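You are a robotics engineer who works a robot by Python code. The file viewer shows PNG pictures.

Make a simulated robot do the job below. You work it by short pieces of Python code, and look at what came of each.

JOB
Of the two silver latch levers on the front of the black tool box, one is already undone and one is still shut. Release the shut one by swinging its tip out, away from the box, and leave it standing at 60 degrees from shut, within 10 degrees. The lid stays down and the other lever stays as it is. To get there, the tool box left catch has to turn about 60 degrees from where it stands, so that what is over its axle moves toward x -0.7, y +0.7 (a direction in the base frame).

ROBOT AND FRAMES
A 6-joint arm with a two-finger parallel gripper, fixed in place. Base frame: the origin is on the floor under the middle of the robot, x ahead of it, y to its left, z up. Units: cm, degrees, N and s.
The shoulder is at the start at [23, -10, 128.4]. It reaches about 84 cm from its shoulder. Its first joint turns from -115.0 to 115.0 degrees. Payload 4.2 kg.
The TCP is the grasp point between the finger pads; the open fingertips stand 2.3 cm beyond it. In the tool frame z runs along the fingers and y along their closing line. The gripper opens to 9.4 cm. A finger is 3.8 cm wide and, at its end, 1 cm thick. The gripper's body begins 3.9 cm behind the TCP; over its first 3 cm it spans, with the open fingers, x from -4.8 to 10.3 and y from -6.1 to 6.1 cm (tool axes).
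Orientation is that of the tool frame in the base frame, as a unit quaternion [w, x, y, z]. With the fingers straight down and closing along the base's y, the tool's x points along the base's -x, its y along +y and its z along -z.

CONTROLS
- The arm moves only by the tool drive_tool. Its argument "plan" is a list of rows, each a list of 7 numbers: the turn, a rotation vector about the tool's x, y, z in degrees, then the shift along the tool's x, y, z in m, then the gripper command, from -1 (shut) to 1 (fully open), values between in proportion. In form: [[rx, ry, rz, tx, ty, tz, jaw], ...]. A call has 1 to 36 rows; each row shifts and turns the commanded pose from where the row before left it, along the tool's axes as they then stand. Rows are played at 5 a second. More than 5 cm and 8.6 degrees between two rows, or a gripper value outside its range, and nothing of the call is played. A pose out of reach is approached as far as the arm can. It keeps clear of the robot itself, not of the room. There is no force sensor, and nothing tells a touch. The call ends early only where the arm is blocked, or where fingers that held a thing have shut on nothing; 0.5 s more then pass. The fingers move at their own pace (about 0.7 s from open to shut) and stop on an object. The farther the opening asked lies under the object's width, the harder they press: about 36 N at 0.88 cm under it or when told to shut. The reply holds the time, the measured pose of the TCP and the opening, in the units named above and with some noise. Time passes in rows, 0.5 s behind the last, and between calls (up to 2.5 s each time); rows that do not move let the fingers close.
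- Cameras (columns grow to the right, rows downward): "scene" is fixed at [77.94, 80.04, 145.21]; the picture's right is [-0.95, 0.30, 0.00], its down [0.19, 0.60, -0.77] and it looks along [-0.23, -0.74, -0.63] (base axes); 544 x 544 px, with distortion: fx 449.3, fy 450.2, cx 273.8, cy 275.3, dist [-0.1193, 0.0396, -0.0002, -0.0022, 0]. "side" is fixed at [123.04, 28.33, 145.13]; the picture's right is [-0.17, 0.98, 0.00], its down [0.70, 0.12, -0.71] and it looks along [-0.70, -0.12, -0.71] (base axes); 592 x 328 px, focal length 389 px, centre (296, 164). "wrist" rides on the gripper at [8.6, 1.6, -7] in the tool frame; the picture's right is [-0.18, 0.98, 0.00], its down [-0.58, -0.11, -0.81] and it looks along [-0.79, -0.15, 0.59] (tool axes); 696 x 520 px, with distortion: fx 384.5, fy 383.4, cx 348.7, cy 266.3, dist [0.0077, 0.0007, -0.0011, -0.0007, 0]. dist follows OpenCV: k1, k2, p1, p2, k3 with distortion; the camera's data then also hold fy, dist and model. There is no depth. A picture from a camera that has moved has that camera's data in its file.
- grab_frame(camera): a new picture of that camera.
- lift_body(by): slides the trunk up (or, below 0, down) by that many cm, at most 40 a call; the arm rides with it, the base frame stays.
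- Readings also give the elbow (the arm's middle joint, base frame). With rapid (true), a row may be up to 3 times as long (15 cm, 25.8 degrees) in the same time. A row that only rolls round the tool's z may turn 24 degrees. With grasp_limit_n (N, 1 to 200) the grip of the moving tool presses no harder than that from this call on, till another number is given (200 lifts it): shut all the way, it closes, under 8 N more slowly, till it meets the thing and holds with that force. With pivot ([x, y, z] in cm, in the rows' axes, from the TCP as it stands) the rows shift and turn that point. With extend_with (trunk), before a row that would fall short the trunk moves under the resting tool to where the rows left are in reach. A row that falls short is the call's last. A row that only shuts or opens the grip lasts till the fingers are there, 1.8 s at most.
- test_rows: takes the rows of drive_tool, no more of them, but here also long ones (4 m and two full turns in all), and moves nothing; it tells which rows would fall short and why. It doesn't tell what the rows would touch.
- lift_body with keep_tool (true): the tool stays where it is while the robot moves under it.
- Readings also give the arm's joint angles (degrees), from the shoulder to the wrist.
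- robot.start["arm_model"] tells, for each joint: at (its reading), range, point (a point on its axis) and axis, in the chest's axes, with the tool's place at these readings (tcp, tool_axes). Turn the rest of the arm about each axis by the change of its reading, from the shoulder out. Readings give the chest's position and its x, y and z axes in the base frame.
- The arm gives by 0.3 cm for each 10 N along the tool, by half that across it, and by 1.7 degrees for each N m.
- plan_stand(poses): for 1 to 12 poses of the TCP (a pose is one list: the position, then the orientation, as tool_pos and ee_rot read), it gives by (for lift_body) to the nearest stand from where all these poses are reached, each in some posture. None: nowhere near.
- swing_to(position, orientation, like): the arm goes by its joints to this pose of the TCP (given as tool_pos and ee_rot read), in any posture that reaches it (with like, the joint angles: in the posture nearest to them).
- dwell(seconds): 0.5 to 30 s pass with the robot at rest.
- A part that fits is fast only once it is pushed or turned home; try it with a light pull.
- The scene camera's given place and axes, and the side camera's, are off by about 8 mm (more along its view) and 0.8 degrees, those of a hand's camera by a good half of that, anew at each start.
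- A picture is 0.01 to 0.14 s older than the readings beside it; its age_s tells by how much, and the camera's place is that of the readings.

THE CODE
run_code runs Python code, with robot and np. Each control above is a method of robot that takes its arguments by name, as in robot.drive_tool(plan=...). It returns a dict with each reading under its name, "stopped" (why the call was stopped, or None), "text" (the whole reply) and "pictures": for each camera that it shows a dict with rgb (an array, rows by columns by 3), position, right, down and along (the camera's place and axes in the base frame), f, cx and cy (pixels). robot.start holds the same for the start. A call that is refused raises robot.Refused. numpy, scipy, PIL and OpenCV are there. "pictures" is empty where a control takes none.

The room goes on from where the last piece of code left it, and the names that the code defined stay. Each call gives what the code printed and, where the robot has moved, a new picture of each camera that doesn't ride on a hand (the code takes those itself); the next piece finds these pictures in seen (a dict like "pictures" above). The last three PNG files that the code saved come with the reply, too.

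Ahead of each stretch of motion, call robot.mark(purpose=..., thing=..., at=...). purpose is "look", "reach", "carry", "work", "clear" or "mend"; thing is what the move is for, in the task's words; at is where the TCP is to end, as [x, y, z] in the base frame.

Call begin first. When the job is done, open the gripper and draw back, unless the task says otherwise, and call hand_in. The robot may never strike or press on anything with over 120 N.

Request:
begin()

```text
The code runs in /workdir/runs/start0.
clock: 0.0
tool_pos: [29.82, 34.19, 100.57]
ee_rot: [0.0, -0.001, 1.0, -0.001]
finger_gap: 9.39
joint angles: [-81.3, 53.9, 0.0, 105.6, 0.0, 20.5, 81.3]
elbow: [27.59, 20.39, 146.01]
trunk travel left (down, up): [-87.9, 11.1]
chest position: [23.02, -0.04, 128.51]
chest axes: [[1.0, 0.0004, 0.0], [-0.0004, 1.0, 0.0], [0.0, 0.0, 1.0]]
at 0 s; pictures: scene, side
```

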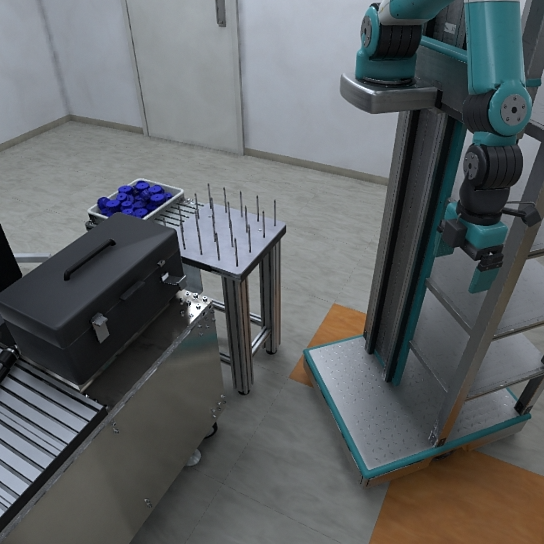

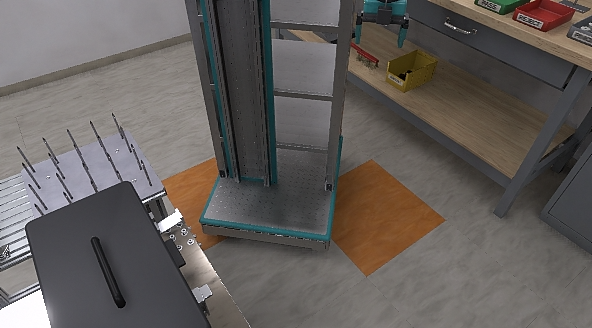

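```python
from PIL import Image
import cv2
print(robot.start.keys())
print(robot.start['arm_model'])
for k,p in robot.start['pictures'].items():
    print(k,{a:b for a,b in p.items() if a!='rgb'})
def crop(p,box,s,name):
    im=Image.fromarray(p['rgb']).crop(box)
    im=im.resize((im.width*s,im.height*s),Image.BICUBIC); im.save(name)
P0=robot.start['pictures']
crop(P0['scene'],(0,200,240,420),4,'a.png')
crop(P0['side'],(100,170,260,328),6,'b.png')
w=robot.grab_frame(camera='wrist')
print(w['text'])
Image.fromarray(w['pictures']['wrist']['rgb']).save('c.png')
```

```text
dict_keys(['stopped', 'text', 'clock', 'tool_pos', 'ee_rot', 'finger_gap', 'joint angles', 'elbow', 'trunk travel left (down, up)', 'chest position', 'chest axes', 'pictures', 'arm_model'])
{'at': [-81.3, 53.88, 0.0, 105.6, 0.0, 20.52, 81.27], 'range': [[-112.0, 112.0], [-18.0, 155.0], [0.0, 0.0], [2.0, 147.0], [-84.0, 84.0], [-115.0, 115.0], [-172.0, 172.0]], 'point': [[0.0, -10.0, -9.99], [0.0, -10.0, 0.01], [1.28, -1.62, 6.19], [4.59, 20.06, 17.68], [6.35, 31.55, -2.97], [6.75, 34.18, -10.09], [6.75, 34.18, -17.09]], 'axis': [[0.0, 0.0, -1.0], [-0.9885, 0.1512, 0.0], [0.0, 0.0, 0.0], [-0.9885, 0.1512, 0.0], [-0.1416, -0.9258, -0.3505], [-0.9885, 0.1512, 0.0], [0.0, -0.0001, -1.0]], 'slides': [False, False, False, False, False, False, False], 'tcp': [6.75, 34.18, -27.79], 'tool_axes': [[-1.0, -0.0005, 0.0], [-0.0005, 1.0, -0.0001], [0.0, -0.0001, -1.0]]}
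scene {'position': array([ 77.94,  80.04, 145.21]), 'right': array([-0.9529,  0.3033,  0.    ]), 'down': array([ 0.1922,  0.604 , -0.7735]), 'along': array([-0.2346, -0.7371, -0.6338]), 'f': 449.3, 'cx': 273.8, 'cy': 275.3, 'fy': 450.2, 'dist': array([-0.1193,  0.0396, -0.0002, -0.0022,  0.    ]), 'model': 'radial', 'age_s': 0.067}
wrist {'position': array([ 21.29,  35.74, 107.63]), 'right': array([ 1.836e-01,  9.830e-01, -5.000e-04]), 'down': array([ 0.5826, -0.1084,  0.8056]), 'along': array([ 0.7918, -0.1482, -0.5926]), 'f': 384.5, 'cx': 348.7, 'cy': 266.3, 'fy': 383.4, 'dist': array([ 0.0077,  0.0007, -0.0011, -0.0007,  0.    ]), 'model': 'radial', 'age_s': 0.047}
side {'position': array([123.04,  28.33, 145.13]), 'right': array([-0.1749,  0.9846,  0.    ]), 'down': array([ 0.6957,  0.1236, -0.7076]), 'along': array([-0.6967, -0.1238, -0.7066]), 'f': 388.9, 'cx': 296.0, 'cy': 164.0, 'age_s': 0.094}
taken
at 0 s; pictures: a.png, b.png, c.png
```

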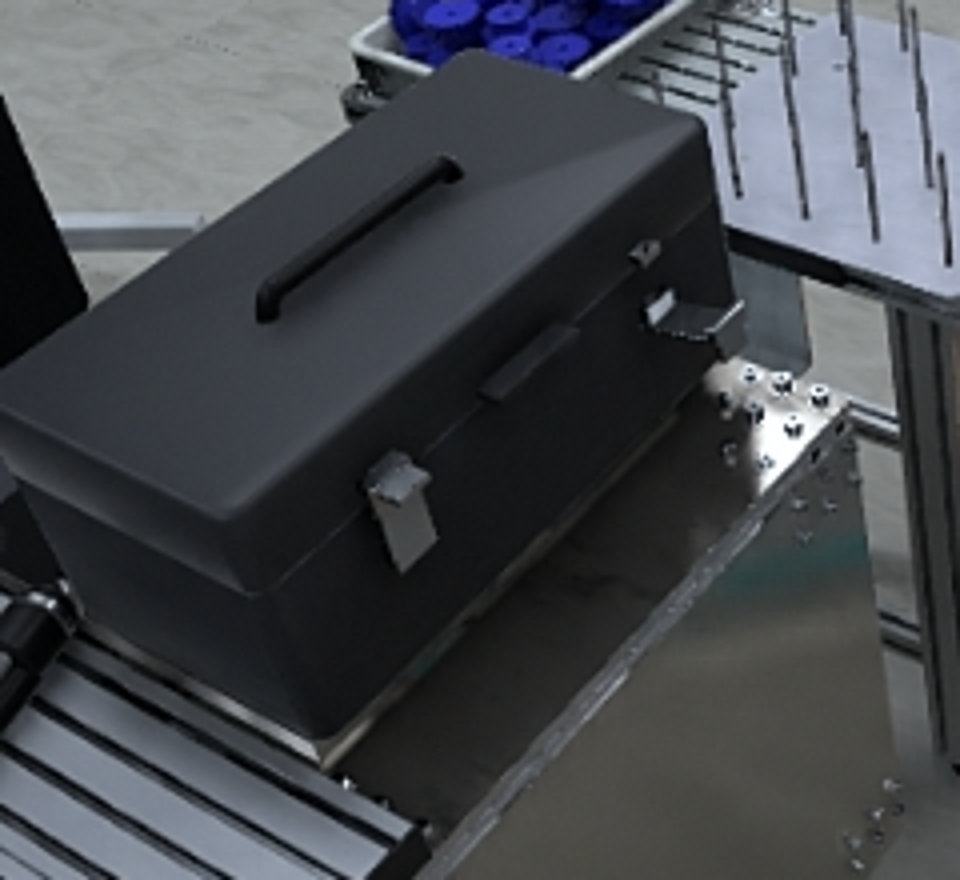

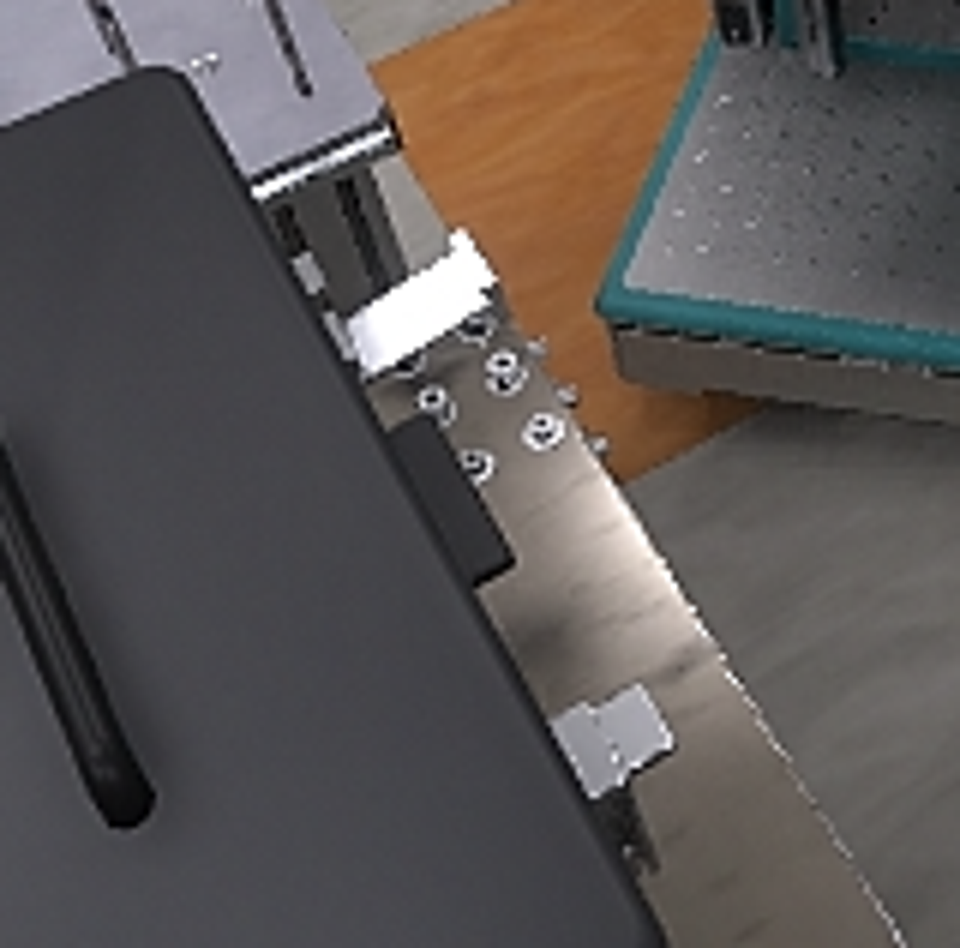

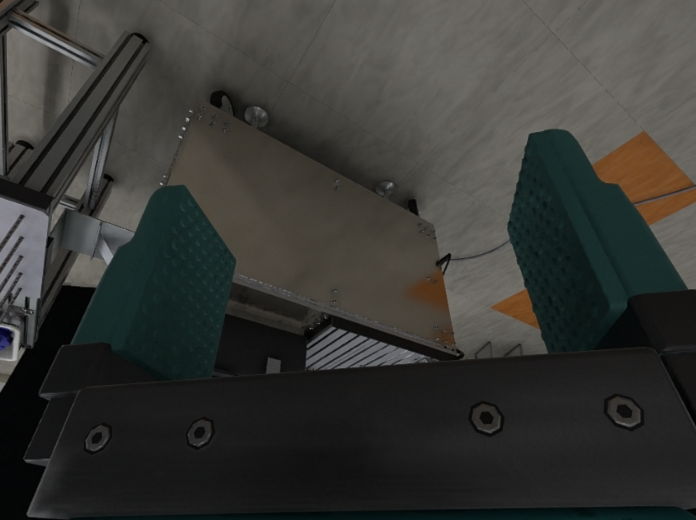

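```python
def crop(p,box,s,name,gam=1.0,grid=10):
    a=(255*(p['rgb']/255.)**gam).astype(np.uint8)
    im=Image.fromarray(a).crop(box)
    im=im.resize((im.width*s,im.height*s),Image.BICUBIC)
    a=np.array(im)
    for x in range(box[0],box[2]):
        if x%grid==0:
            X=int((x-box[0]+.5)*s); cv2.line(a,(X,0),(X,8),(255,255,0),1); cv2.putText(a,str(x),(X-10,20),0,.35,(255,255,0))
    for y in range(box[1],box[3]):
        if y%grid==0:
            Y=int((y-box[1]+.5)*s); cv2.line(a,(0,Y),(8,Y),(255,255,0),1); cv2.putText(a,str(y),(10,Y+4),0,.35,(255,255,0))
    Image.fromarray(a).save(name)
crop(P0['scene'],(80,300,125,350),18,'a.png',0.7,5)
crop(P0['side'],(180,275,225,315),18,'b.png',1,5)
crop(P0['scene'],(150,252,195,297),18,'c.png',0.7,5)
```

```text
at 0 s; pictures: a.png, b.png, c.png
```

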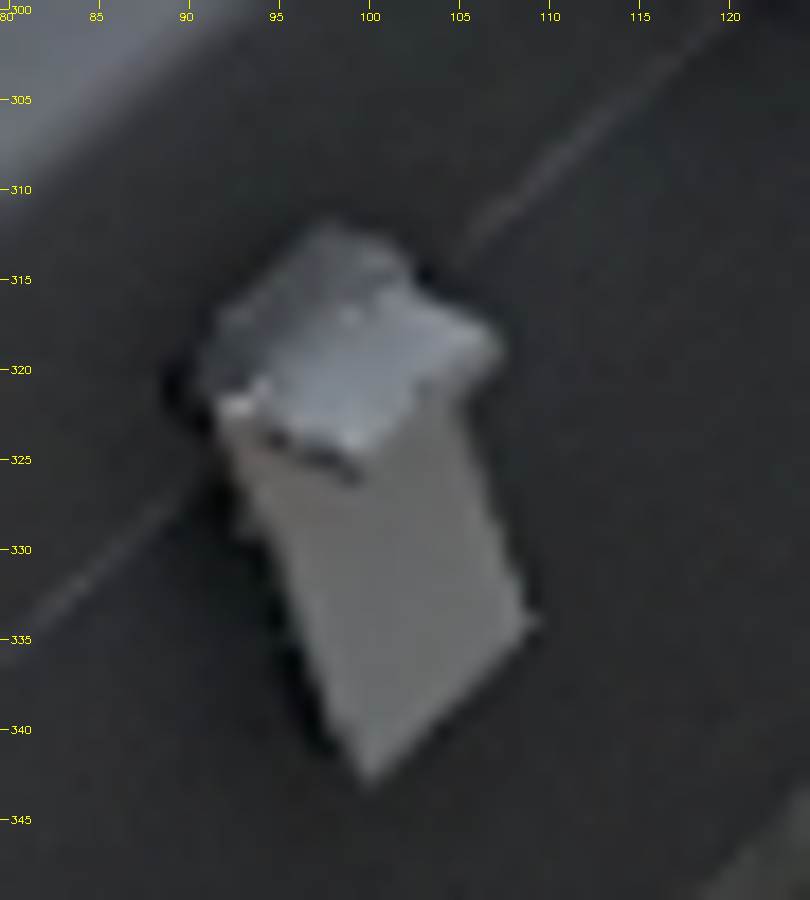

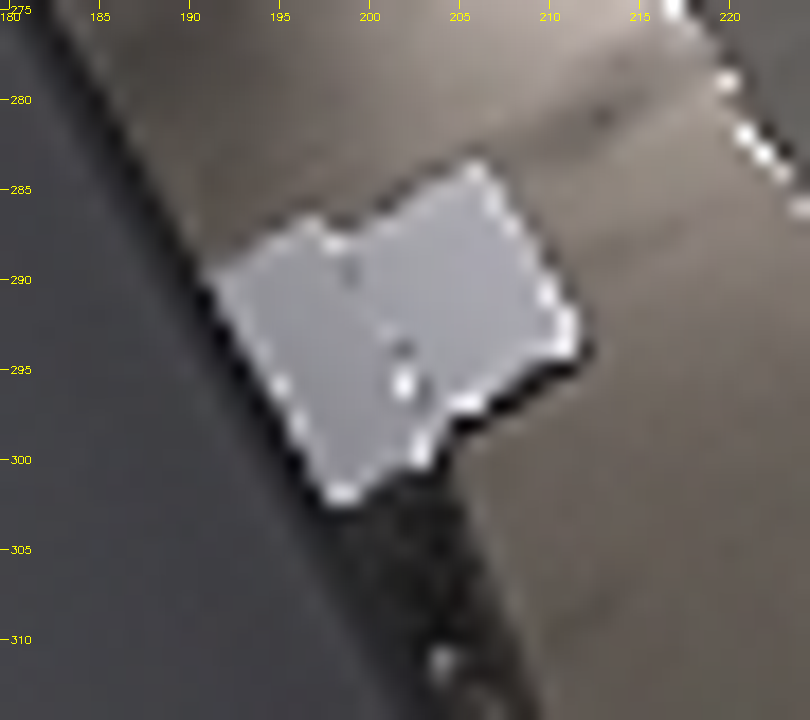

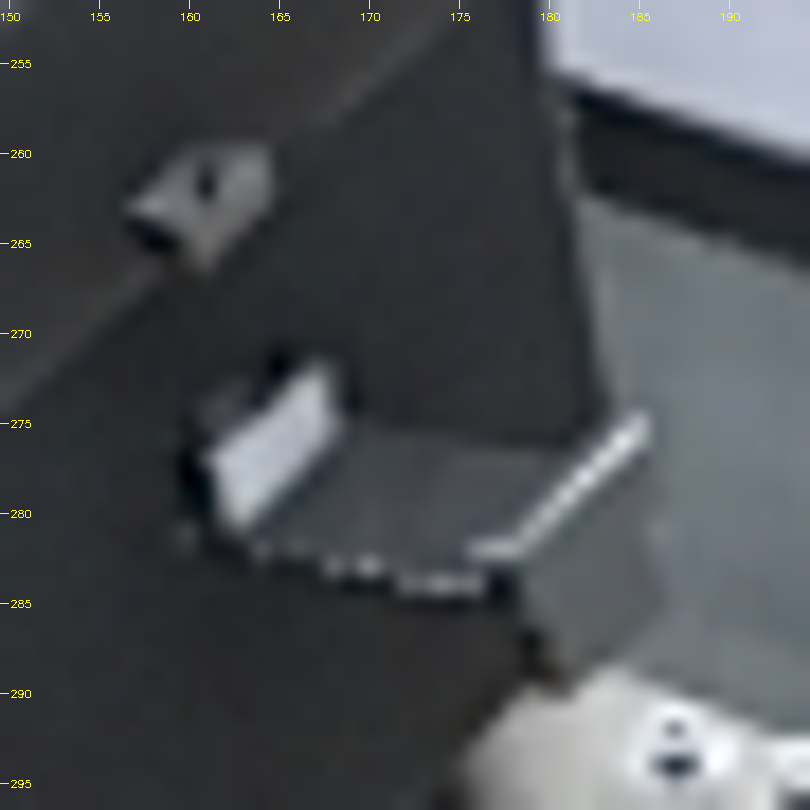

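```python
from scipy.spatial.transform import Rotation as Rot
np.set_printoptions(precision=2,suppress=True)
def KD(p):
    K=np.array([[p['f'],0,p['cx']],[0,p.get('fy',p['f']),p['cy']],[0,0,1.]])
    return K,np.array(p.get('dist',np.zeros(5)),float)
def RC(p): return np.array([p['right'],p['down'],p['along']])
def ray(p,uv):
    K,D=KD(p)
    x=cv2.undistortPoints(np.array([[uv]],float),K,D)[0,0]
    d=RC(p).T@np.array([x[0],x[1],1]); return np.array(p['position']),d/np.linalg.norm(d)
def proj(p,X):
    K,D=KD(p); X=np.atleast_2d(X).astype(float)
    Xc=(X-p['position'])@RC(p).T
    return cv2.projectPoints(Xc,np.zeros(3),np.zeros(3),K,D)[0][:,0]
def tri(obs):
    A=np.zeros((3,3));b=np.zeros(3);rs=[ray(p,uv) for p,uv in obs]
    for o,d in rs:
        M=np.eye(3)-np.outer(d,d);A+=M;b+=M@o
    X=np.linalg.solve(A,b)
    return X,[np.linalg.norm(np.cross(X-o,d)) for o,d in rs]
def onplane(p,uv,n,pt):
    o,d=ray(p,uv); return o+d*((np.array(pt)-o)@n)/(d@n)
S,D_,W0=P0['scene'],P0['side'],P0['wrist']
pairs={'tab far':((107.5,318.3),(206,283.2)),'tab near':((99.3,324.7),(212,294)),
'hook in far':((98,311.7),(191,289.7)),'hook out far':((102,314),(197,286.3)),'hook out near':((92.7,322),(203.3,300.3)),
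'open hook far':((185,274.7),(176.3,208)),
'lip far':((144.5,282.5),(171.5,238.5)),'lip near':((124,299.5),(185.5,263.5)),
'lid far corner':((175,229.5),(129,181)),'handle near':((66,272),(121,304)),}
for k,(a,b) in pairs.items(): print(k,*tri([(S,a),(D_,b)]))
crop(W0,(230,320,330,390),9,'a.png',0.6,10)
crop(D_,(140,195,200,245),15,'b.png',1,5)
```

```text
tab far [91.23  5.8  78.81] [np.float64(0.008656614678985118), np.float64(0.008656614679004589)]
tab near [93.01  7.53 78.94] [np.float64(0.11735882426415346), np.float64(0.11735882426416687)]
hook in far [93.1   3.67 79.26] [np.float64(0.03764081610810623), np.float64(0.03764081610809633)]
hook out far [92.27  4.51 79.16] [np.float64(0.004529323024956996), np.float64(0.004529323024950629)]
hook out near [94.39  6.36 78.94] [np.float64(0.16665593122993583), np.float64(0.1666559312299598)]
open hook far [72.84 -8.4  75.1 ] [np.float64(0.02084482967812679), np.float64(0.020844829678106254)]
lip far [82.6  -4.77 78.  ] [np.float64(0.012980847110740122), np.float64(0.012980847110724586)]
lip near [87.61  0.23 78.24] [np.float64(0.08759929279758186), np.float64(0.08759929279758422)]
lid far corner [ 73.04 -17.45  82.76] [np.float64(0.0093191867650903), np.float64(0.009319186765100603)]
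handle near [99.13 -5.42 83.99] [np.float64(0.6262992737111893), np.float64(0.6262992737111965)]
at 0 s; pictures: a.png, b.png
```

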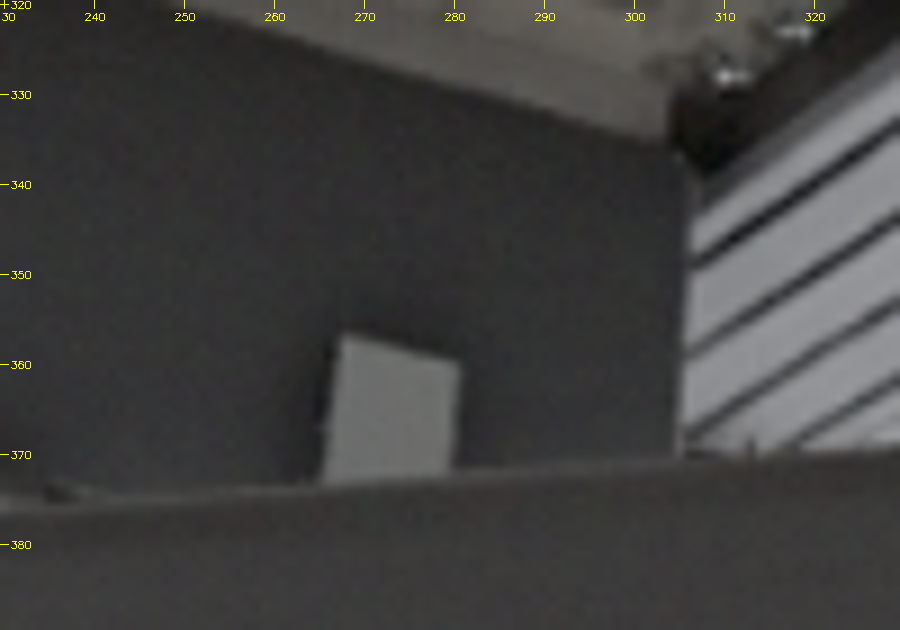

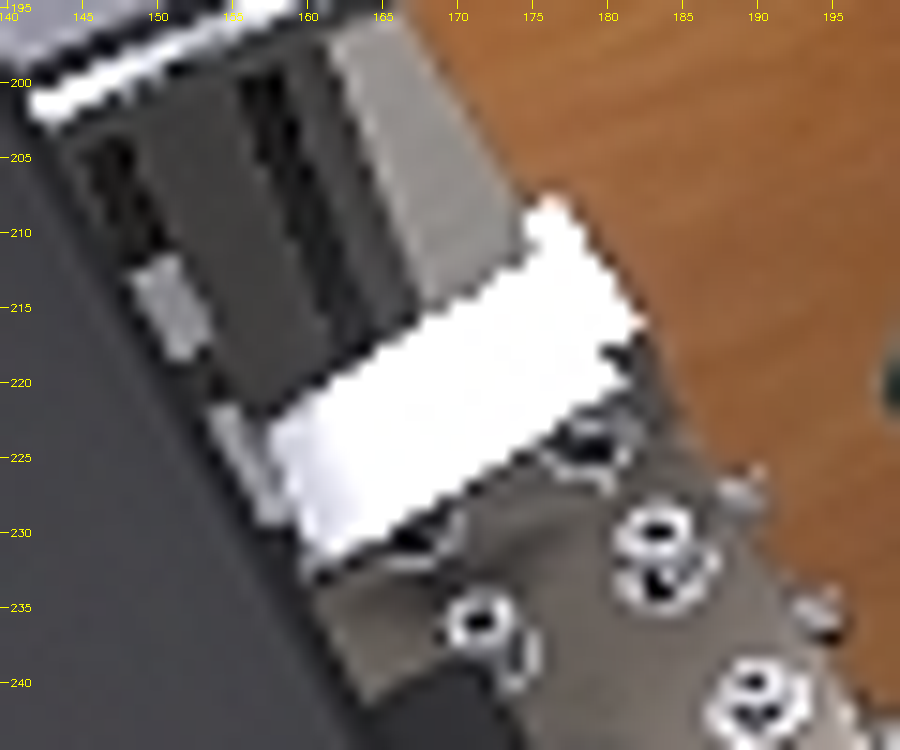

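```python
print('bottom far',*tri([(S,(109.3,334.3)),(W0,(267.3,356.3))]))
print('bottom near',*tri([(S,(100,343.3)),(W0,(280.7,360))]))
n=np.array([-1,1,0])/2**.5; u=np.array([1,1,0])/2**.5; Z=np.array([0,0,1.])
T0=np.array([93.3,5.45,79.05])
def loc(X): X=np.array(X)-T0; return np.array([X@u,X@n,X[2]])
for k,uv in {'bf':(109.3,334.3),'bn':(100,343.3)}.items():
    X=onplane(S,uv,n,T0);print(k,X,loc(X))
for k,uv in {'box bottom near':(82,385),'box bottom far':(178,295),'seam near':(66,348),'seam':(110,309),'seam far':(174,252.5),'lid top near':(58,329),'lid top far':(176,231)}.items():
    X=onplane(S,uv,n,T0-1.4*n);print(k,X,loc(X))
print('ledge corner',*tri([(S,(212,301)),(D_,(183,219))]))
for a,b in [((204.8,298.3),(183.7,230)),((198.3,306),(190,240.3)),((188.3,302.7),(171.5,236))]:
    X,e=tri([(S,a),(D_,b)]);print('bolt',X,e,loc(X))
print(robot.start['text'])
```

```text
bottom far [91.87  5.92 75.14] [np.float64(0.6623404808169354), np.float64(0.6623404808169372)]
bottom near [93.88  8.15 75.28] [np.float64(0.6784335687586939), np.float64(0.6784335687587028)]
bf [92.22  4.37 72.74] [-1.52  0.   -6.31]
bn [94.33  6.48 72.68] [ 1.45  0.   -6.37]
box bottom near [100.27  10.44  65.09] [  8.45  -1.4  -13.96]
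box bottom far [ 75.24 -14.59  63.72] [-26.94  -1.4  -15.33]
seam near [100.17  10.34  77.18] [ 8.31 -1.4  -1.87]
seam [90.93  1.1  77.16] [-4.75 -1.4  -1.89]
seam far [ 74.31 -15.52  77.22] [-28.26  -1.4   -1.83]
lid top near [100.11  10.28  82.66] [ 8.24 -1.4   3.61]
lid top far [ 72.87 -16.96  82.59] [-30.29  -1.4    3.54]
ledge corner [ 66.39 -12.25  61.36] [np.float64(0.20307895718149452), np.float64(0.20307895718149063)]
bolt [ 69.07 -11.28  62.37] [np.float64(1.088167953854262), np.float64(1.0881679538542428)] [-28.96   5.3  -16.68]
bolt [71.47 -8.75 62.19] [np.float64(1.3043109747739463), np.float64(1.3043109747739585)] [-25.48   5.4  -16.86]
bolt [ 72.78 -12.51  62.4 ] [np.float64(0.3090839599779806), np.float64(0.3090839599779898)] [-27.22   1.81 -16.65]
clock: 0.0
tool_pos: [29.82, 34.19, 100.57]
ee_rot: [0.0, -0.001, 1.0, -0.001]
finger_gap: 9.39
joint angles: [-81.3, 53.9, 0.0, 105.6, 0.0, 20.5, 81.3]
elbow: [27.59, 20.39, 146.01]
trunk travel left (down, up): [-87.9, 11.1]
chest position: [23.02, -0.04, 128.51]
chest axes: [[1.0, 0.0004, 0.0], [-0.0004, 1.0, 0.0], [0.0, 0.0, 1.0]]
at 0 s; pictures: none, as the robot has not moved
```

```python
from scipy.optimize import least_squares
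AM=robot.start['arm_model']
def fk(q,chest):
    R=np.eye(3);t=np.zeros(3);pts=[]
    for i in range(7):
        ax=np.array(AM['axis'][i]);p=np.array(AM['point'][i])
        pts.append(R@p+t+chest)
        if np.linalg.norm(ax)<.5: continue
        Ri=Rot.from_rotvec(ax/np.linalg.norm(ax)*np.radians(q[i]-AM['at'][i])).as_matrix()
        t=t+R@(p-Ri@p);R=R@Ri
    return R@np.array(AM['tcp'])+t+chest,R@np.array(AM['tool_axes']).T,pts
idx=[0,1,3,4,5,6]
lo=np.array([AM['range'][i][0] for i in idx]);hi=np.array([AM['range'][i][1] for i in idx])
def ik(p,R,chest,q0):
    def full(x): q=np.zeros(7);q[idx]=x;return q
    def f(x):
        P,RR,_=fk(full(x),chest); return np.r_[P-p,20*Rot.from_matrix(RR@R.T).as_rotvec()]
    s=least_squares(f,np.clip(np.array(q0)[idx],lo+.01,hi-.01),bounds=(lo,hi))
    return full(s.x),np.linalg.norm(s.fun)
def toolR(pitch,n=n):
    a=np.radians(pitch); z=-n*np.cos(a)-Z*np.sin(a); y=np.cross(n,Z); x=np.cross(y,z)
    return np.array([x,y,z]).T
print(toolR(45))
H0=T0-6*Z-0.5*n
for cz in (100,95,90,85):
    ch=np.array([23.02,-.04,cz]);print('chest',cz)
    for nm,p,pit in [('pre',T0+9*n+5*Z,40),('g45',T0+1.9*n+.3*Z,45),('g40',T0+1.9*n,40),('g30',T0+1.9*n,30),('mid',T0+4.7*n-1.7*Z,28),('end',T0+6.6*n-4*Z,15),('out',T0+14*n-2*Z,15)]:
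        q,e=ik(p,toolR(pit),ch,[-25,70,0,30,60,70,0]);print(' ',nm,q,round(e,2))
crop(S,(420,130,544,310),5,'a.png',0.8,20)
crop(S,(0,300,180,480),5,'b.png',0.7,20)
```

```text
[[-0.5   0.71  0.5 ]
 [ 0.5   0.71 -0.5 ]
 [-0.71 -0.   -0.71]]
chest 100
  pre [-36.35  84.35   0.    22.94  66.56  34.92  22.15] 0.68
  g45 [-28.19  88.33   0.    20.26  53.66  35.62  25.25] 1.86
  g40 [-29.23  89.92   0.    19.69  56.3   30.91  24.85] 1.91
  g30 [-30.99  92.84   0.    18.33  61.11  21.71  24.2 ] 2.13
  mid [-33.94  94.96   0.    18.38  64.03  20.24  26.26] 1.98
  end [-37.12 101.31   0.    16.08  69.53   8.66  28.59] 3.01
  out [-44.61  99.44   0.    17.73  77.6   12.29  29.08] 2.26
chest 95
  pre [-36.47  79.4    0.    23.92  69.01  36.26  17.81] 0.8
  g45 [-28.43  83.45   0.    21.46  56.4   37.67  21.35] 1.75
  g40 [-29.47  85.09   0.    20.75  59.    32.9   20.87] 1.71
  g30 [-31.24  88.13   0.    19.15  63.63  23.52  20.16] 1.77
  mid [-34.2   90.24   0.    19.2   66.75  21.96  22.08] 1.5
  end [-37.41  96.87   0.    16.63  72.24   9.95  24.58] 2.18
  out [-44.76  94.88   0.    18.2   80.28  13.1   24.61] 1.55
chest 90
  pre [-36.54  74.54   0.    24.71  70.97  37.26  13.62] 1.18
  g45 [-28.58  78.61   0.    22.55  58.69  39.35  17.55] 1.92
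  g40 [-29.63  80.28   0.    21.71  61.24  34.57  16.94] 1.79
  g30 [-31.39  83.39   0.    19.89  65.68  25.08  16.08] 1.67
  mid [-34.36  85.47   0.    19.93  69.    23.43  17.83] 1.29
  end [-37.59  92.28   0.    17.13  74.46  11.09  20.36] 1.6
  out [-44.85  90.2    0.    18.58  82.46  13.72  19.98] 1.09
chest 85
  pre [-36.59  69.82   0.    25.28  72.4   37.93   9.65] 1.82
  g45 [-28.66  73.86   0.    23.46  60.48  40.69  13.91] 2.35
  g40 [-29.71  75.55   0.    22.52  62.99  35.9   13.14] 2.13
  g30 [-31.47  78.69   0.    20.5   67.23  26.36  12.06] 1.84
  mid [-34.45  80.71   0.    20.54  70.74  24.65  13.6 ] 1.34
  end [-37.71  87.59   0.    17.55  76.17  12.09  16.  ] 1.27
  out [-44.88  85.26   0.    19.3   84.    14.15  15.55] 0.88
at 0 s; pictures: a.png, b.png
```

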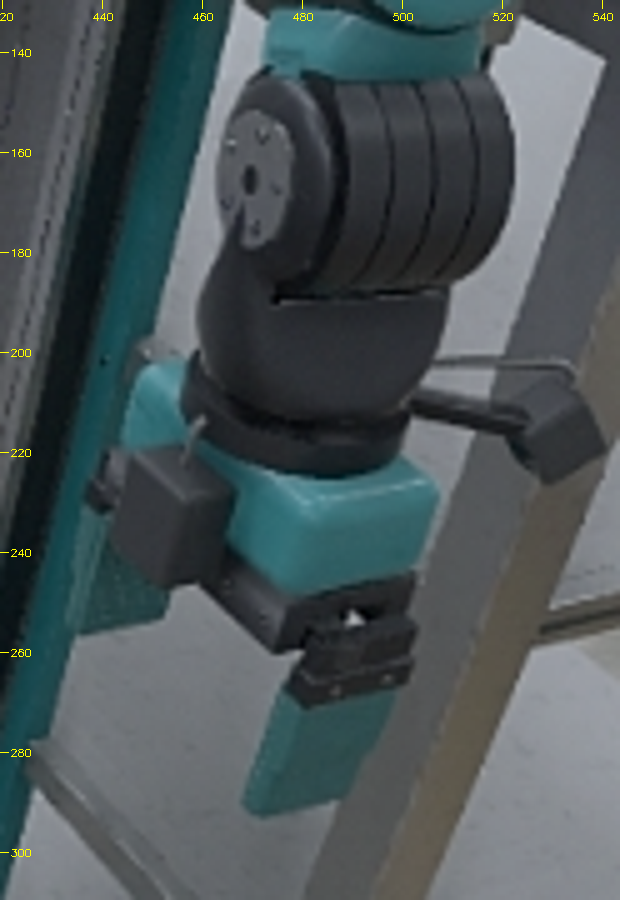

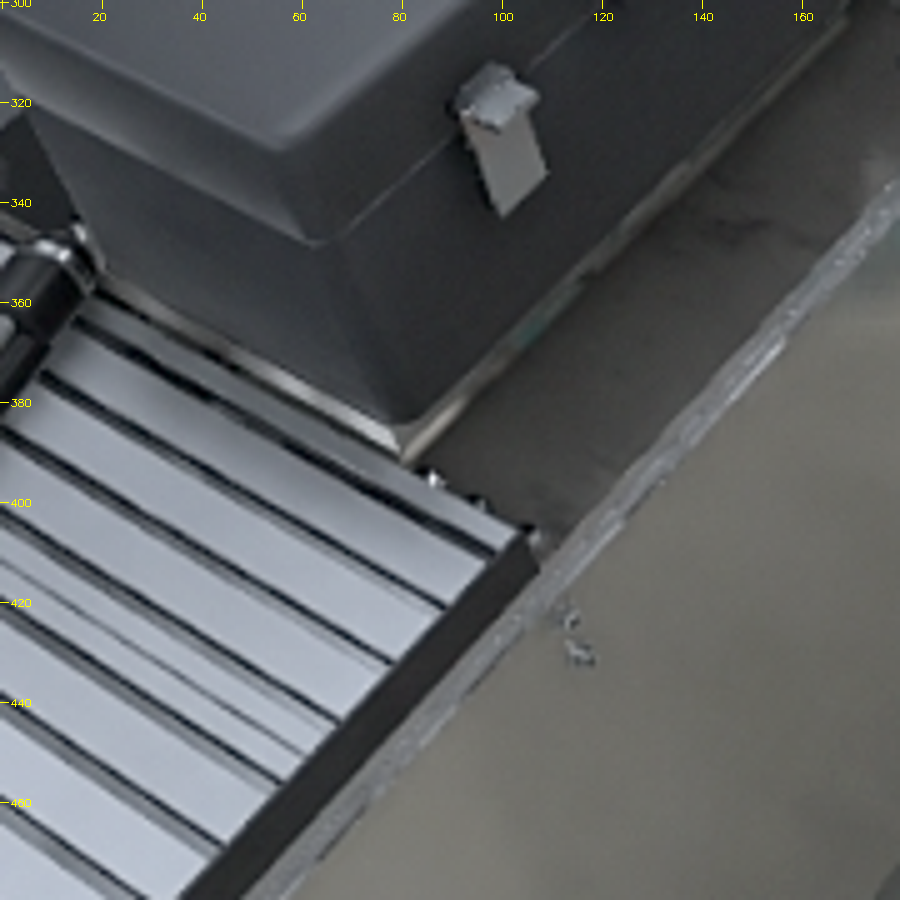

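```python
def toolR2(pitch,dev,n=n):
    # dev: lean of the fingers toward +u, about the tool's x
    return toolR(pitch,n)@Rot.from_rotvec([-np.radians(dev),0,0]).as_matrix()
print(toolR2(45,10)[:,2]@u)
for cz in (105,100,95,90,85):
    ch=np.array([23.02,-.04,cz]);print('chest',cz)
    for nm,p,pit in [('g60',T0+1.9*n+.8*Z,60),('g45',T0+1.9*n+.3*Z,45),('g30',T0+1.9*n,30),('g15',T0+1.9*n,15),('g0',T0+1.9*n,0),('mid',T0+4.7*n-1.7*Z,28),('end15',T0+6.*n-4*Z,15),('end0',T0+6.*n-4*Z,0),('end-15',T0+6.*n-4*Z,-15)]:
        for dev in range(0,40):
            q,e=ik(p,toolR2(pit,dev),ch,[-25,70,0,30,60,30,20])
            if e<.02:break
        print(' ',nm,dev,q,round(e,2))
def quat(R): x=Rot.from_matrix(R).as_quat(); return [x[3],x[0],x[1],x[2]]
for dev in (0,3,5,8,12):
    print(dev,robot.plan_stand(poses=[list(map(float,np.r_[T0+1.9*n,quat(toolR2(35,dev))]))])['text'])
```

```text
0.17364817766693033
chest 105
  g60 9 [-22.79  88.82   0.    21.82  33.05  43.12  36.95] 0.0
  g45 9 [-26.96  92.04   0.    22.01  44.89  29.28  32.58] 0.0
  g30 11 [-29.85  98.63   0.    16.15  53.26  15.97  28.98] 0.02
  g15 16 [-31.03 100.65   0.    21.29  56.67  -2.81  31.37] 0.0
  g0 23 [-30.49 105.91   0.    19.33  57.91 -20.57  29.26] 0.0
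  mid 11 [-32.92 100.08   0.    17.96  56.16  13.51  31.9 ] 0.0
  end15 18 [-34.81 105.01   0.    20.67  58.4   -4.14  35.56] 0.0
  end0 26 [-34.08 111.92   0.    15.02  59.01 -21.17  31.01] 0.0
  end-15 35 [-31.21 117.32   0.    11.    54.34 -38.96  22.3 ] 0.0
chest 100
  g60 8 [-23.23  83.48   0.    23.86  36.37  46.5   33.65] 0.0
  g45 8 [-27.18  84.     0.    29.89  46.09  29.98  32.05] 0.0
  g30 9 [-30.21  88.94   0.    27.74  54.96  15.98  30.17] 0.0
  g15 12 [-31.84  94.71   0.    24.3   60.79   1.08  29.13] 0.0
  g0 17 [-31.86 101.62   0.    18.57  63.35 -14.63  26.7 ] 0.0
  mid 8 [-33.45  92.66   0.    24.39  59.47  15.8   30.49] 0.0
  end15 13 [-35.76  98.78   0.    24.18  63.24   0.49  33.58] 0.0
  end0 19 [-35.67 107.58   0.    14.23  65.39 -14.49  28.63] 0.0
  end-15 27 [-33.62 112.81   0.    11.51  63.4  -32.49  24.27] 0.0
chest 95
  g60 8 [-23.66  80.58   0.    20.66  41.06  51.32  27.98] 0.01
  g45 7 [-27.61  80.54   0.    27.67  50.12  34.38  26.63] 0.0
  g30 7 [-30.69  85.49   0.    25.27  58.86  20.29  24.48] 0.0
  g15 9 [-32.38  90.28   0.    23.88  64.18   4.9   24.79] 0.0
  g0 13 [-32.62  95.71   0.    21.58  67.14 -11.33  24.98] 0.0
  mid 6 [-33.81  87.52   0.    25.7   62.66  18.75  26.51] 0.0
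  end15 9 [-36.39  94.7    0.    22.81  67.45   5.12  28.58] 0.0
  end0 14 [-36.58 101.25   0.    18.08  70.21 -10.77  27.44] 0.0
  end-15 21 [-35.05 105.99   0.    17.01  70.35 -28.67  26.42] 0.0
chest 90
  g60 10 [-23.06  71.52   0.    30.73  37.1   49.48  30.92] 0.0
  g45 8 [-27.5   74.13   0.    31.91  50.1   35.31  25.2 ] 0.0
  g30 7 [-30.73  78.88   0.    29.92  59.54  21.31  22.68] 0.0
  g15 7 [-32.73  87.47   0.    19.7   67.13   8.63  18.22] 0.0
  g0 10 [-33.1   90.85   0.    22.08  69.68  -8.36  21.42] 0.0
  mid 5 [-34.04  83.19   0.    25.15  65.44  21.37  21.54] 0.0
  end15 7 [-36.65  88.01   0.    27.6   69.65   6.85  26.66] 0.0
  end0 10 [-37.13  97.39   0.    16.07  73.52  -7.02  22.44] 0.0
  end-15 16 [-35.94 100.48   0.    19.17  74.6  -25.04  25.27] 0.0
chest 85
  g60 12 [-22.9   67.78   0.    29.32  38.08  52.56  28.05] 0.0
  g45 9 [-27.62  71.66   0.    27.46  53.17  39.25  19.11] 0.0
  g30 7 [-30.91  76.67   0.    24.59  62.52  25.    15.54] 0.0
  g15 7 [-32.74  79.78   0.    26.79  67.22   8.87  17.66] 0.0
  g0 8 [-33.37  86.63   0.    21.03  71.23  -5.85  16.69] 0.0
  mid 5 [-34.16  79.72   0.    22.57  67.87  23.8   15.54] 0.0
  end15 5 [-36.93  86.33   0.    20.62  73.04  10.49  18.11] 0.0
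  end0 8 [-37.37  89.33   0.    24.1   75.6   -6.15  22.65] 0.0
  end-15 12 [-36.48  95.58   0.    19.66  77.24 -22.11  22.27] 0.0
0 by: None
3 by: None
5 by: None
8 by: -40.0
12 by: -40.0
at 0 s; pictures: scene, side
```

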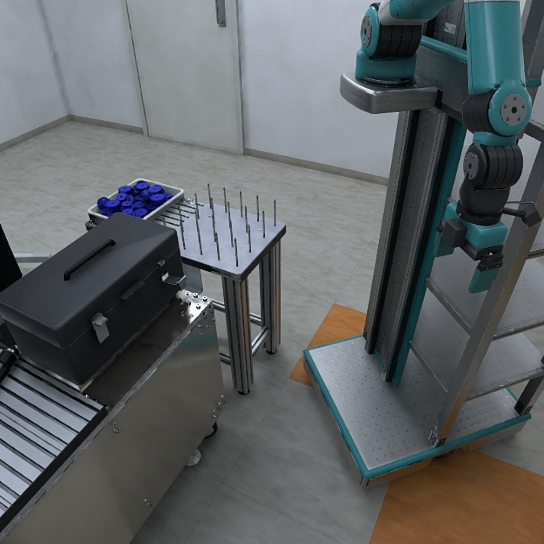

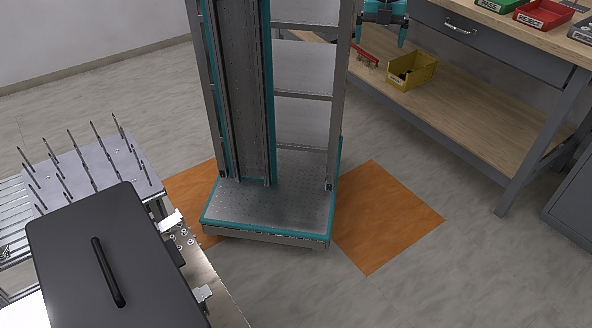

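```python
def pose(r):
    q=r['ee_rot']; return np.array(r['tool_pos'],float),Rot.from_quat([q[1],q[2],q[3],q[0]]).as_matrix()
def rows_from(p,R,targets):
    rows=[]
    for P,RR,j in targets:
        rows.append([float(v) for v in np.r_[np.degrees(Rot.from_matrix(R.T@RR).as_rotvec()),R.T@(P-p)/100,j]]);p,R=P,RR
    return rows
def jaw(g): return 2*g/9.4-1
Rg=toolR2(55,15); G=T0+2.1*n
L1=G-11*Rg[:,2]+2*n
print(L1, ik(np.array([29.82,34.19,100.57]),pose(robot.start)[1],np.array([23.02,-.04,89.5]),[-81,20,0,80,0,80,81]))
robot.mark(purpose='reach',thing='shut latch lever of the tool box',at=[float(v) for v in G])
r=robot.lift_body(by=-39,keep_tool=True);print(r['text'])
def ease(N,ramp=4):
    v=np.minimum(1,np.minimum(np.arange(1,N+1),np.arange(N,0,-1))/(ramp+.0)); return np.cumsum(v)/v.sum()
p,R=pose(r)
C=L1+np.array([-14,7,7.])
rv=Rot.from_matrix(R.T@Rg).as_rotvec()
tt=np.linspace(0,1,400)[:,None];B=(1-tt)**2*p+2*tt*(1-tt)*C+tt**2*L1
sl=np.r_[0,np.cumsum(np.linalg.norm(np.diff(B,axis=0),axis=1))];sl/=sl[-1]
tg=[(np.array([np.interp(s,sl,B[:,k]) for k in range(3)]),R@Rot.from_rotvec(rv*s).as_matrix(),jaw(9.4-3.4*s)) for s in ease(18)]
rows=rows_from(p,R,tg);print(np.array(rows))
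print(robot.test_rows(plan=rows)['text'])
```

```text
[84.08 10.65 87.75] (array([-81.27,  17.08,   0.  ,  86.25,   0.07,  76.78,  81.08]), np.float64(2.5932613964808423e-12))
clock: 0.9
tool_pos: [29.81, 34.2, 100.6]
ee_rot: [0.0, -0.001, 1.0, -0.001]
finger_gap: 9.39
joint angles: [-81.3, 51.6, 0.0, 106.3, 0.0, 22.0, 81.3]
elbow: [27.48, 19.27, 145.64]
out of reach, approached as far as the arm can: row 1
trunk travel left (down, up): [-86.4, 12.6]
chest position: [22.9, 0.08, 126.82]
chest axes: [[1.0, -0.0001, 0.0], [0.0001, 1.0, 0.0], [0.0, 0.0, 1.0]]
[[-0.   -0.64  0.65 -0.01 -0.    0.    0.99]
 [-0.01 -1.28  1.3  -0.02 -0.01  0.    0.96]
 [-0.01 -1.92  1.95 -0.03 -0.01  0.01  0.93]
 [-0.01 -2.56  2.59 -0.04 -0.01  0.01  0.88]
 [-0.01 -2.56  2.59 -0.04 -0.01  0.01  0.83]
 [-0.01 -2.56  2.59 -0.04 -0.01  0.01  0.78]
 [-0.01 -2.56  2.59 -0.04 -0.01  0.01  0.73]
 [-0.01 -2.56  2.59 -0.04 -0.01  0.02  0.69]
 [-0.01 -2.56  2.59 -0.04 -0.    0.02  0.64]
 [-0.01 -2.56  2.59 -0.03 -0.    0.02  0.59]
 [-0.01 -2.56  2.59 -0.03 -0.    0.02  0.54]
 [-0.01 -2.56  2.59 -0.03 -0.    0.02  0.49]
 [-0.01 -2.56  2.59 -0.03  0.    0.03  0.45]
 [-0.01 -2.56  2.59 -0.03  0.    0.03  0.4 ]
 [-0.01 -2.56  2.59 -0.03  0.    0.03  0.35]
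 [-0.01 -1.92  1.95 -0.02  0.    0.02  0.31]
 [-0.01 -1.28  1.3  -0.01  0.    0.02  0.29]
 [-0.   -0.64  0.65 -0.    0.    0.01  0.28]]
every row is in reach
at 1 s; pictures: scene, side
```

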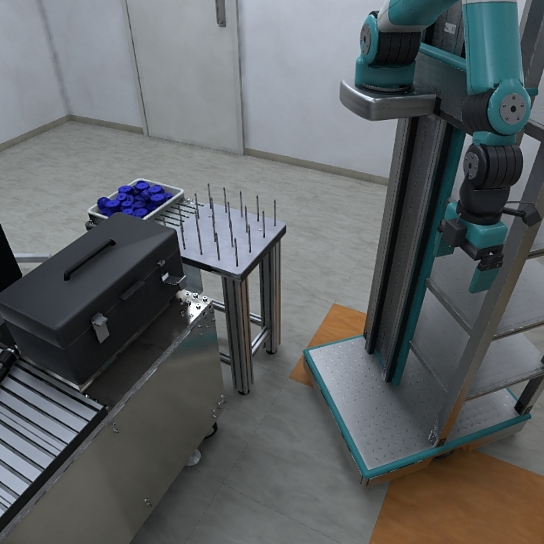

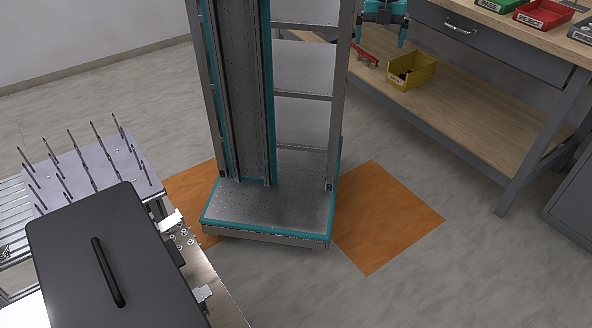

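```python
p,R=pose(r)
print(robot.test_rows(plan=rows_from(p,R,[(p+Z*h,R,1) for h in range(1,37)]))['text'])
print('---')
t2=tg+[(L1+Z*h,Rg,.28) for h in np.linspace(2.5,37.5,15)]
print(robot.test_rows(plan=rows_from(p,R,t2))['text'])
print('---')
t2=tg+[(G,Rg,.28)]
print(robot.test_rows(plan=rows_from(p,R,t2))['text'])
def swing(P,R,H,a,ax=None):
    ax=np.cross(Z,n) if ax is None else ax
    Q=Rot.from_rotvec(ax*np.radians(a)).as_matrix(); return H+Q@(P-H),Q@R
ps=[(L1,Rg)]+[swing(G,Rg,H0,a) for a in (0,20,40,60)]
print(robot.plan_stand(poses=[list(map(float,np.r_[a,quat(b)])) for a,b in ps])['text'])
for cz in (100,95,92,89):
    print(cz)
    for a,b in ps: print(a,*ik(a,b,np.array([22.9,0,cz]),[-25,70,0,40,50,30,20]))
```

```text
would fall short: row 1, 2, 3, 4, 5, 6, 7, 8, 9, 10, 11, 12, 13, 14, 15, 16, 17, 18, 19, 20, 21, 22, 24, 26 (row 1: the arm would meet the robot's body; short by 0.9 cm and 0.0 degrees; another posture of the arm reaches the last pose; with extend_with the robot looks for a place from which the rows are in reach)
---
every row is in reach
---
would fall short: row 19 (row 19: the arm is stretched; short by 6.8 cm and 0.0 degrees; the last pose is in reach with the trunk moved by -15.0 cm; with extend_with the robot looks for a place from which the rows are in reach)
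by: -40.0
100
[84.08 10.65 87.75] [-29.36  54.35   0.    73.82  30.03  22.06  50.66] 1.015283521588885e-13
[91.82  6.93 79.05] [-22.54  74.25   0.    47.82  27.25  25.53  43.71] 3.108538540355923e-14
[90.47  8.28 77.8 ] [-29.72  79.04   0.    50.33  44.56   7.91  42.59] 4.729495089430224e-13
[89.52  9.23 75.98] [-34.64  93.34   0.    34.91  60.83  -3.74  37.9 ] 4.0806975583009765e-13
[89.06  9.69 73.8 ] [-35.67 111.17   0.     9.76  66.81 -16.38  26.7 ] 1.9127649132550812
95
[84.08 10.65 87.75] [-29.53  50.06   0.    72.27  31.5   27.14  47.47] 5.891151138500485e-14
[91.82  6.93 79.05] [-22.64  68.88   0.    49.6   28.17  28.74  41.88] 2.994247861882338e-13
[90.47  8.28 77.8 ] [-29.74  72.47   0.    54.62  44.83   9.54  40.97] 2.9845293298076175e-14
[89.52  9.23 75.98] [-34.65  83.96   0.    46.1   60.95  -4.61  39.49] 3.044690452117833e-14
[89.06  9.69 73.8 ] [-36.12 107.06   0.    10.04  69.32 -15.    23.92] 0.5453835688423861
92
[84.08 10.65 87.75] [-29.67  47.93   0.    70.49  32.73  30.49  45.17] 1.841875848602212e-10
[91.82  6.93 79.05] [-22.73  66.18   0.    49.49  29.01  31.22  40.38] 3.306197803432377e-14
[90.47  8.28 77.8 ] [-29.77  69.01   0.    55.99  45.11  11.02  39.49] 1.381846809975402e-12
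[89.52  9.23 75.98] [-34.65  79.36   0.    50.25  60.92  -4.4   39.09] 9.238153204546199e-11
[89.06  9.69 73.8 ] [-36.35 100.01   0.    20.66  71.71 -16.07  27.78] 2.9390366103515554e-10
89
[84.08 10.65 87.75] [-29.85  46.19   0.    67.98  34.33  34.07  42.47] 2.5881632549480775e-14
[91.82  6.93 79.05] [-22.85  63.92   0.    48.46  30.13  34.1   38.5 ] 1.5413759973043227e-14
[90.47  8.28 77.8 ] [-29.8   65.9    0.    56.57  45.52  12.82  37.66] 5.6724648696343956e-11
[89.52  9.23 75.98] [-34.64  75.22   0.    53.21  60.84  -3.83  38.06] 1.797097096856761e-11
[89.06  9.69 73.8 ] [-36.4   92.01   0.    33.26  73.08 -17.43  32.37] 3.295186998756217e-13
at 1 s; pictures: scene, side
```

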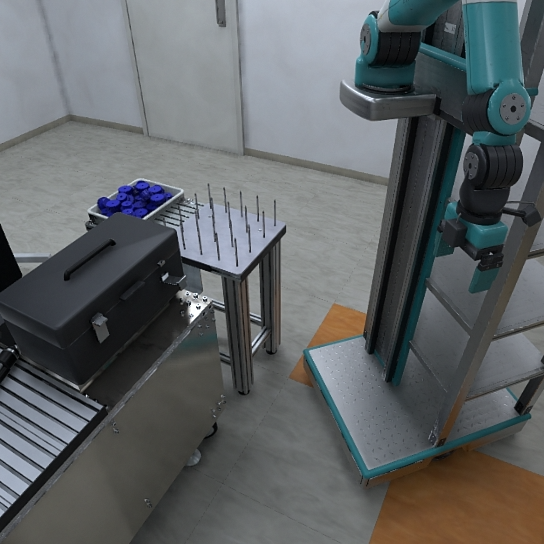

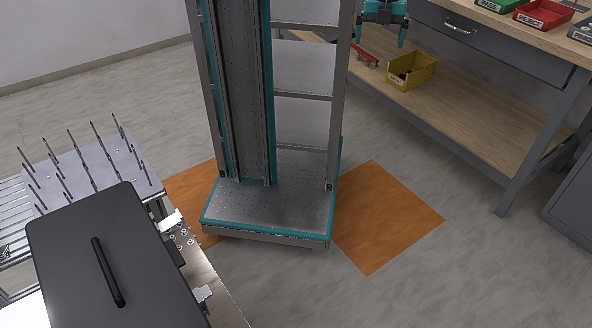

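```python
L1=T0+10.5*n+6*Z-2.8*u
print(L1,ik(L1,Rg,np.array([22.9,0,126.8]),[-25,70,0,40,50,30,20]))
def bez(p,C,L,ss):
    tt=np.linspace(0,1,400)[:,None];B=(1-tt)**2*p+2*tt*(1-tt)*C+tt**2*L
    sl=np.r_[0,np.cumsum(np.linalg.norm(np.diff(B,axis=0),axis=1))];sl/=sl[-1]
    return [np.array([np.interp(s,sl,B[:,k]) for k in range(3)]) for s in ss]
ss=ease(16);C=L1+np.array([-14,7,5.])
tg=[(P,R@Rot.from_rotvec(rv*s).as_matrix(),jaw(9.4-3.9*s)) for P,s in zip(bez(p,C,L1,ss),ss)]
rows=rows_from(p,R,tg)
t=robot.test_rows(plan=rows_from(p,R,tg+[(L1+Z*h,Rg,.2) for h in np.linspace(2.5,39,15)]))['text'];print(t)
if t.startswith('every'):
    robot.mark(purpose='reach',thing='shut latch lever of the tool box',at=[float(v) for v in L1])
    r=robot.drive_tool(plan=rows);print(r['text'])
    r1=r;W1=robot.grab_frame(camera='wrist')['pictures']['wrist']
    crop(W1,(0,0,696,520),2,'a.png',0.7,50)
```

```text
[83.9  10.89 85.05] (array([-29.46,  94.99,   0.  ,  45.93,  28.23,  10.95,  57.19]), np.float64(7.896097321248399e-10))
every row is in reach
clock: 4.7
tool_pos: [83.78, 10.83, 84.89]
ee_rot: [0.325, 0.327, 0.887, 0.002]
finger_gap: 5.41
joint angles: [-29.6, 94.9, 0.0, 46.6, 28.4, 10.3, 57.7]
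elbow: [53.06, 7.22, 120.37]
joints allow a turn about the tool's z of: [110.0, -230.0]
trunk travel left (down, up): [-86.4, 12.6]
chest position: [22.91, 0.08, 126.83]
chest axes: [[1.0, 0.0, -0.0001], [0.0, 1.0, 0.0], [0.0001, 0.0, 1.0]]
at 5 s; pictures: scene, side, a.png
```

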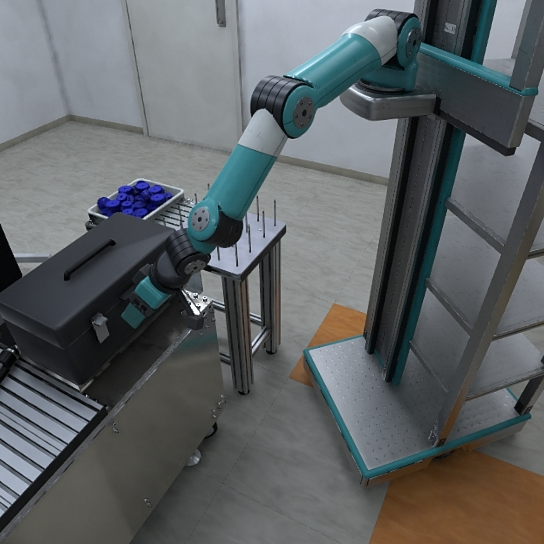

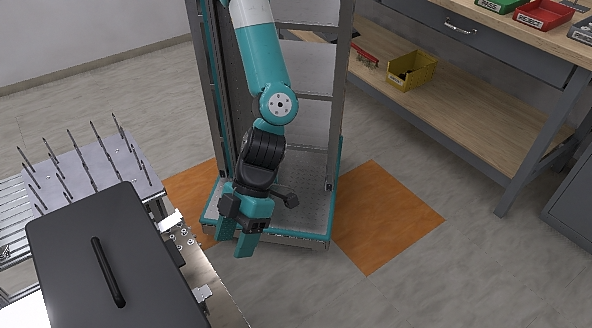

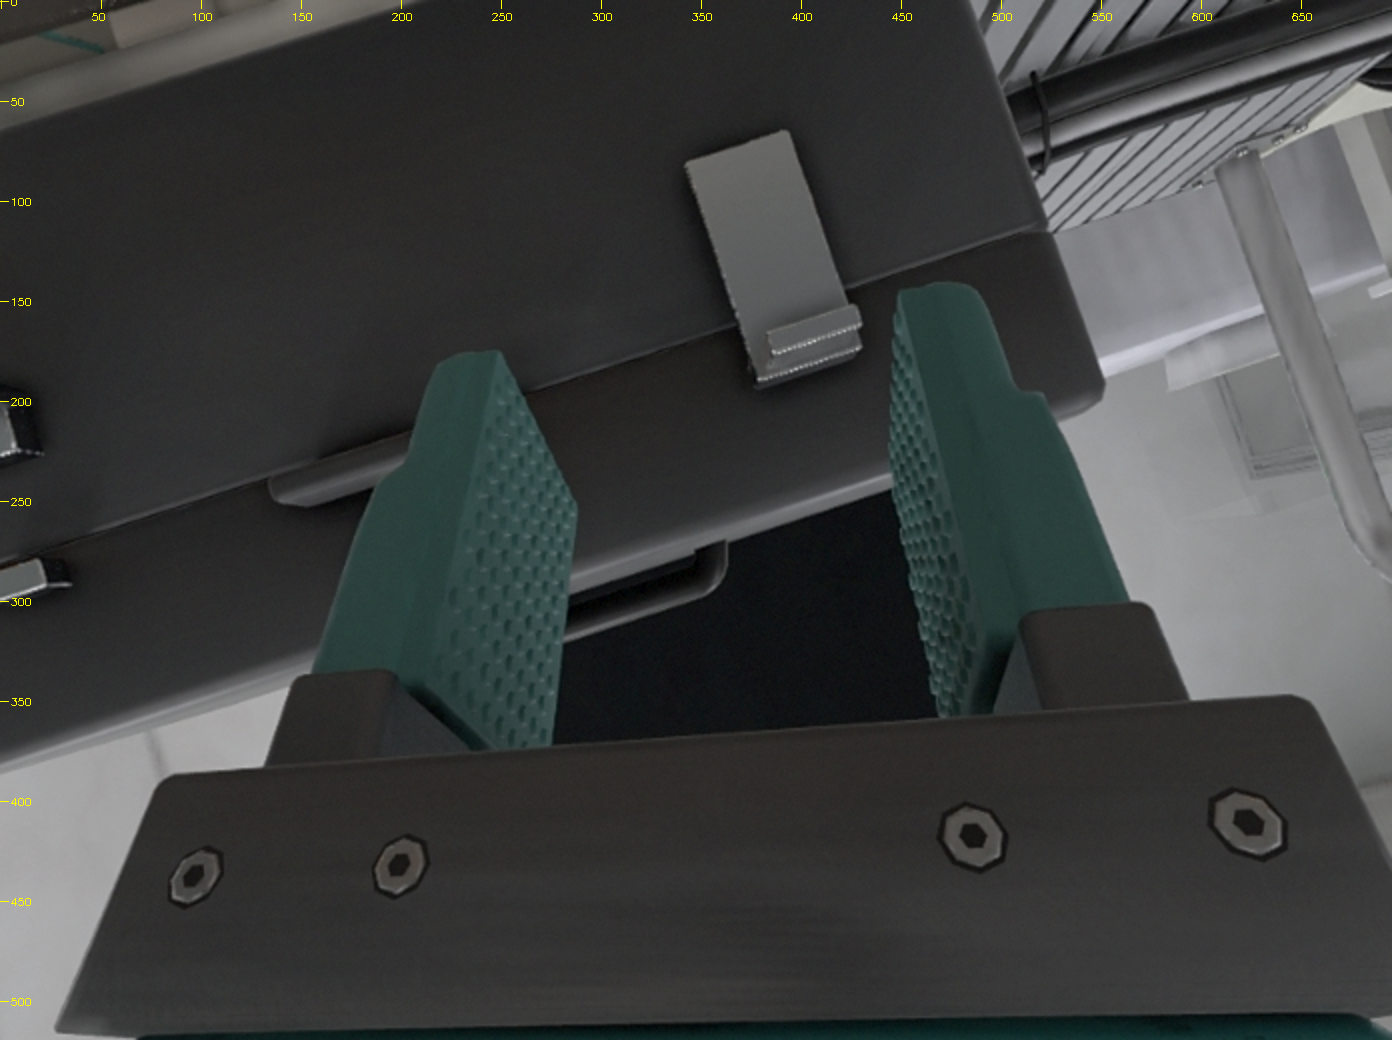

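```python
S1,D1=seen['scene'],seen['side']
robot.mark(purpose='reach',thing='shut latch lever of the tool box',at=[float(v) for v in L1])
r=robot.lift_body(by=-38,keep_tool=True);print(r['text'])
r2=robot.grab_frame(camera='wrist');W2=r2['pictures']['wrist'];r2=r
crop(W1,(320,50,450,205),7,'a.png',0.7,10)
crop(W2,(320,50,450,205),7,'b.png',0.7,10)
def finger_pts(r,gap=None):
    p,R=pose(r);g=(gap or r['finger_gap'])/2
    return np.array([p+R@np.array([x,s*(g+t),2.3]) for s in(-1,1) for x,t in((1.9,0),(-1.9,0),(-1.9,1),(1.9,1))])
def over(pic,box,s,name,polys,gam=.7,grid=10):
    crop(pic,box,s,name,gam,grid);a=np.array(Image.open(name))
    for X in polys:
        uv=(proj(pic,X)-np.array(box[:2])+.5)*s
        cv2.polylines(a,[np.round(uv).astype(np.int32)],True,(255,60,60),1)
    Image.fromarray(a).save(name)
F=finger_pts(r1);print(proj(W1,F))
over(W1,(180,120,540,300),4,'c.png',[F[:4],F[4:]],grid=20)
```

```text
clock: 10.9
tool_pos: [83.76, 10.91, 85.02]
ee_rot: [0.325, 0.327, 0.887, 0.002]
finger_gap: 5.41
joint angles: [-30.2, 47.3, 0.0, 71.4, 33.1, 30.2, 45.7]
elbow: [47.39, 4.04, 110.19]
trunk travel left (down, up): [-48.4, 50.6]
chest position: [22.99, -0.03, 88.94]
chest axes: [[1.0, 0.0, -0.0001], [0.0, 1.0, 0.0], [0.0001, 0.0, 1.0]]
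[[244.52 152.98]
 [285.09 235.88]
 [259.71 238.99]
 [212.96 157.94]
 [430.29 123.36]
 [431.89 217.74]
 [460.98 214.12]
 [467.8  117.29]]
at 11 s; pictures: scene, side, a.png, b.png, c.png
```

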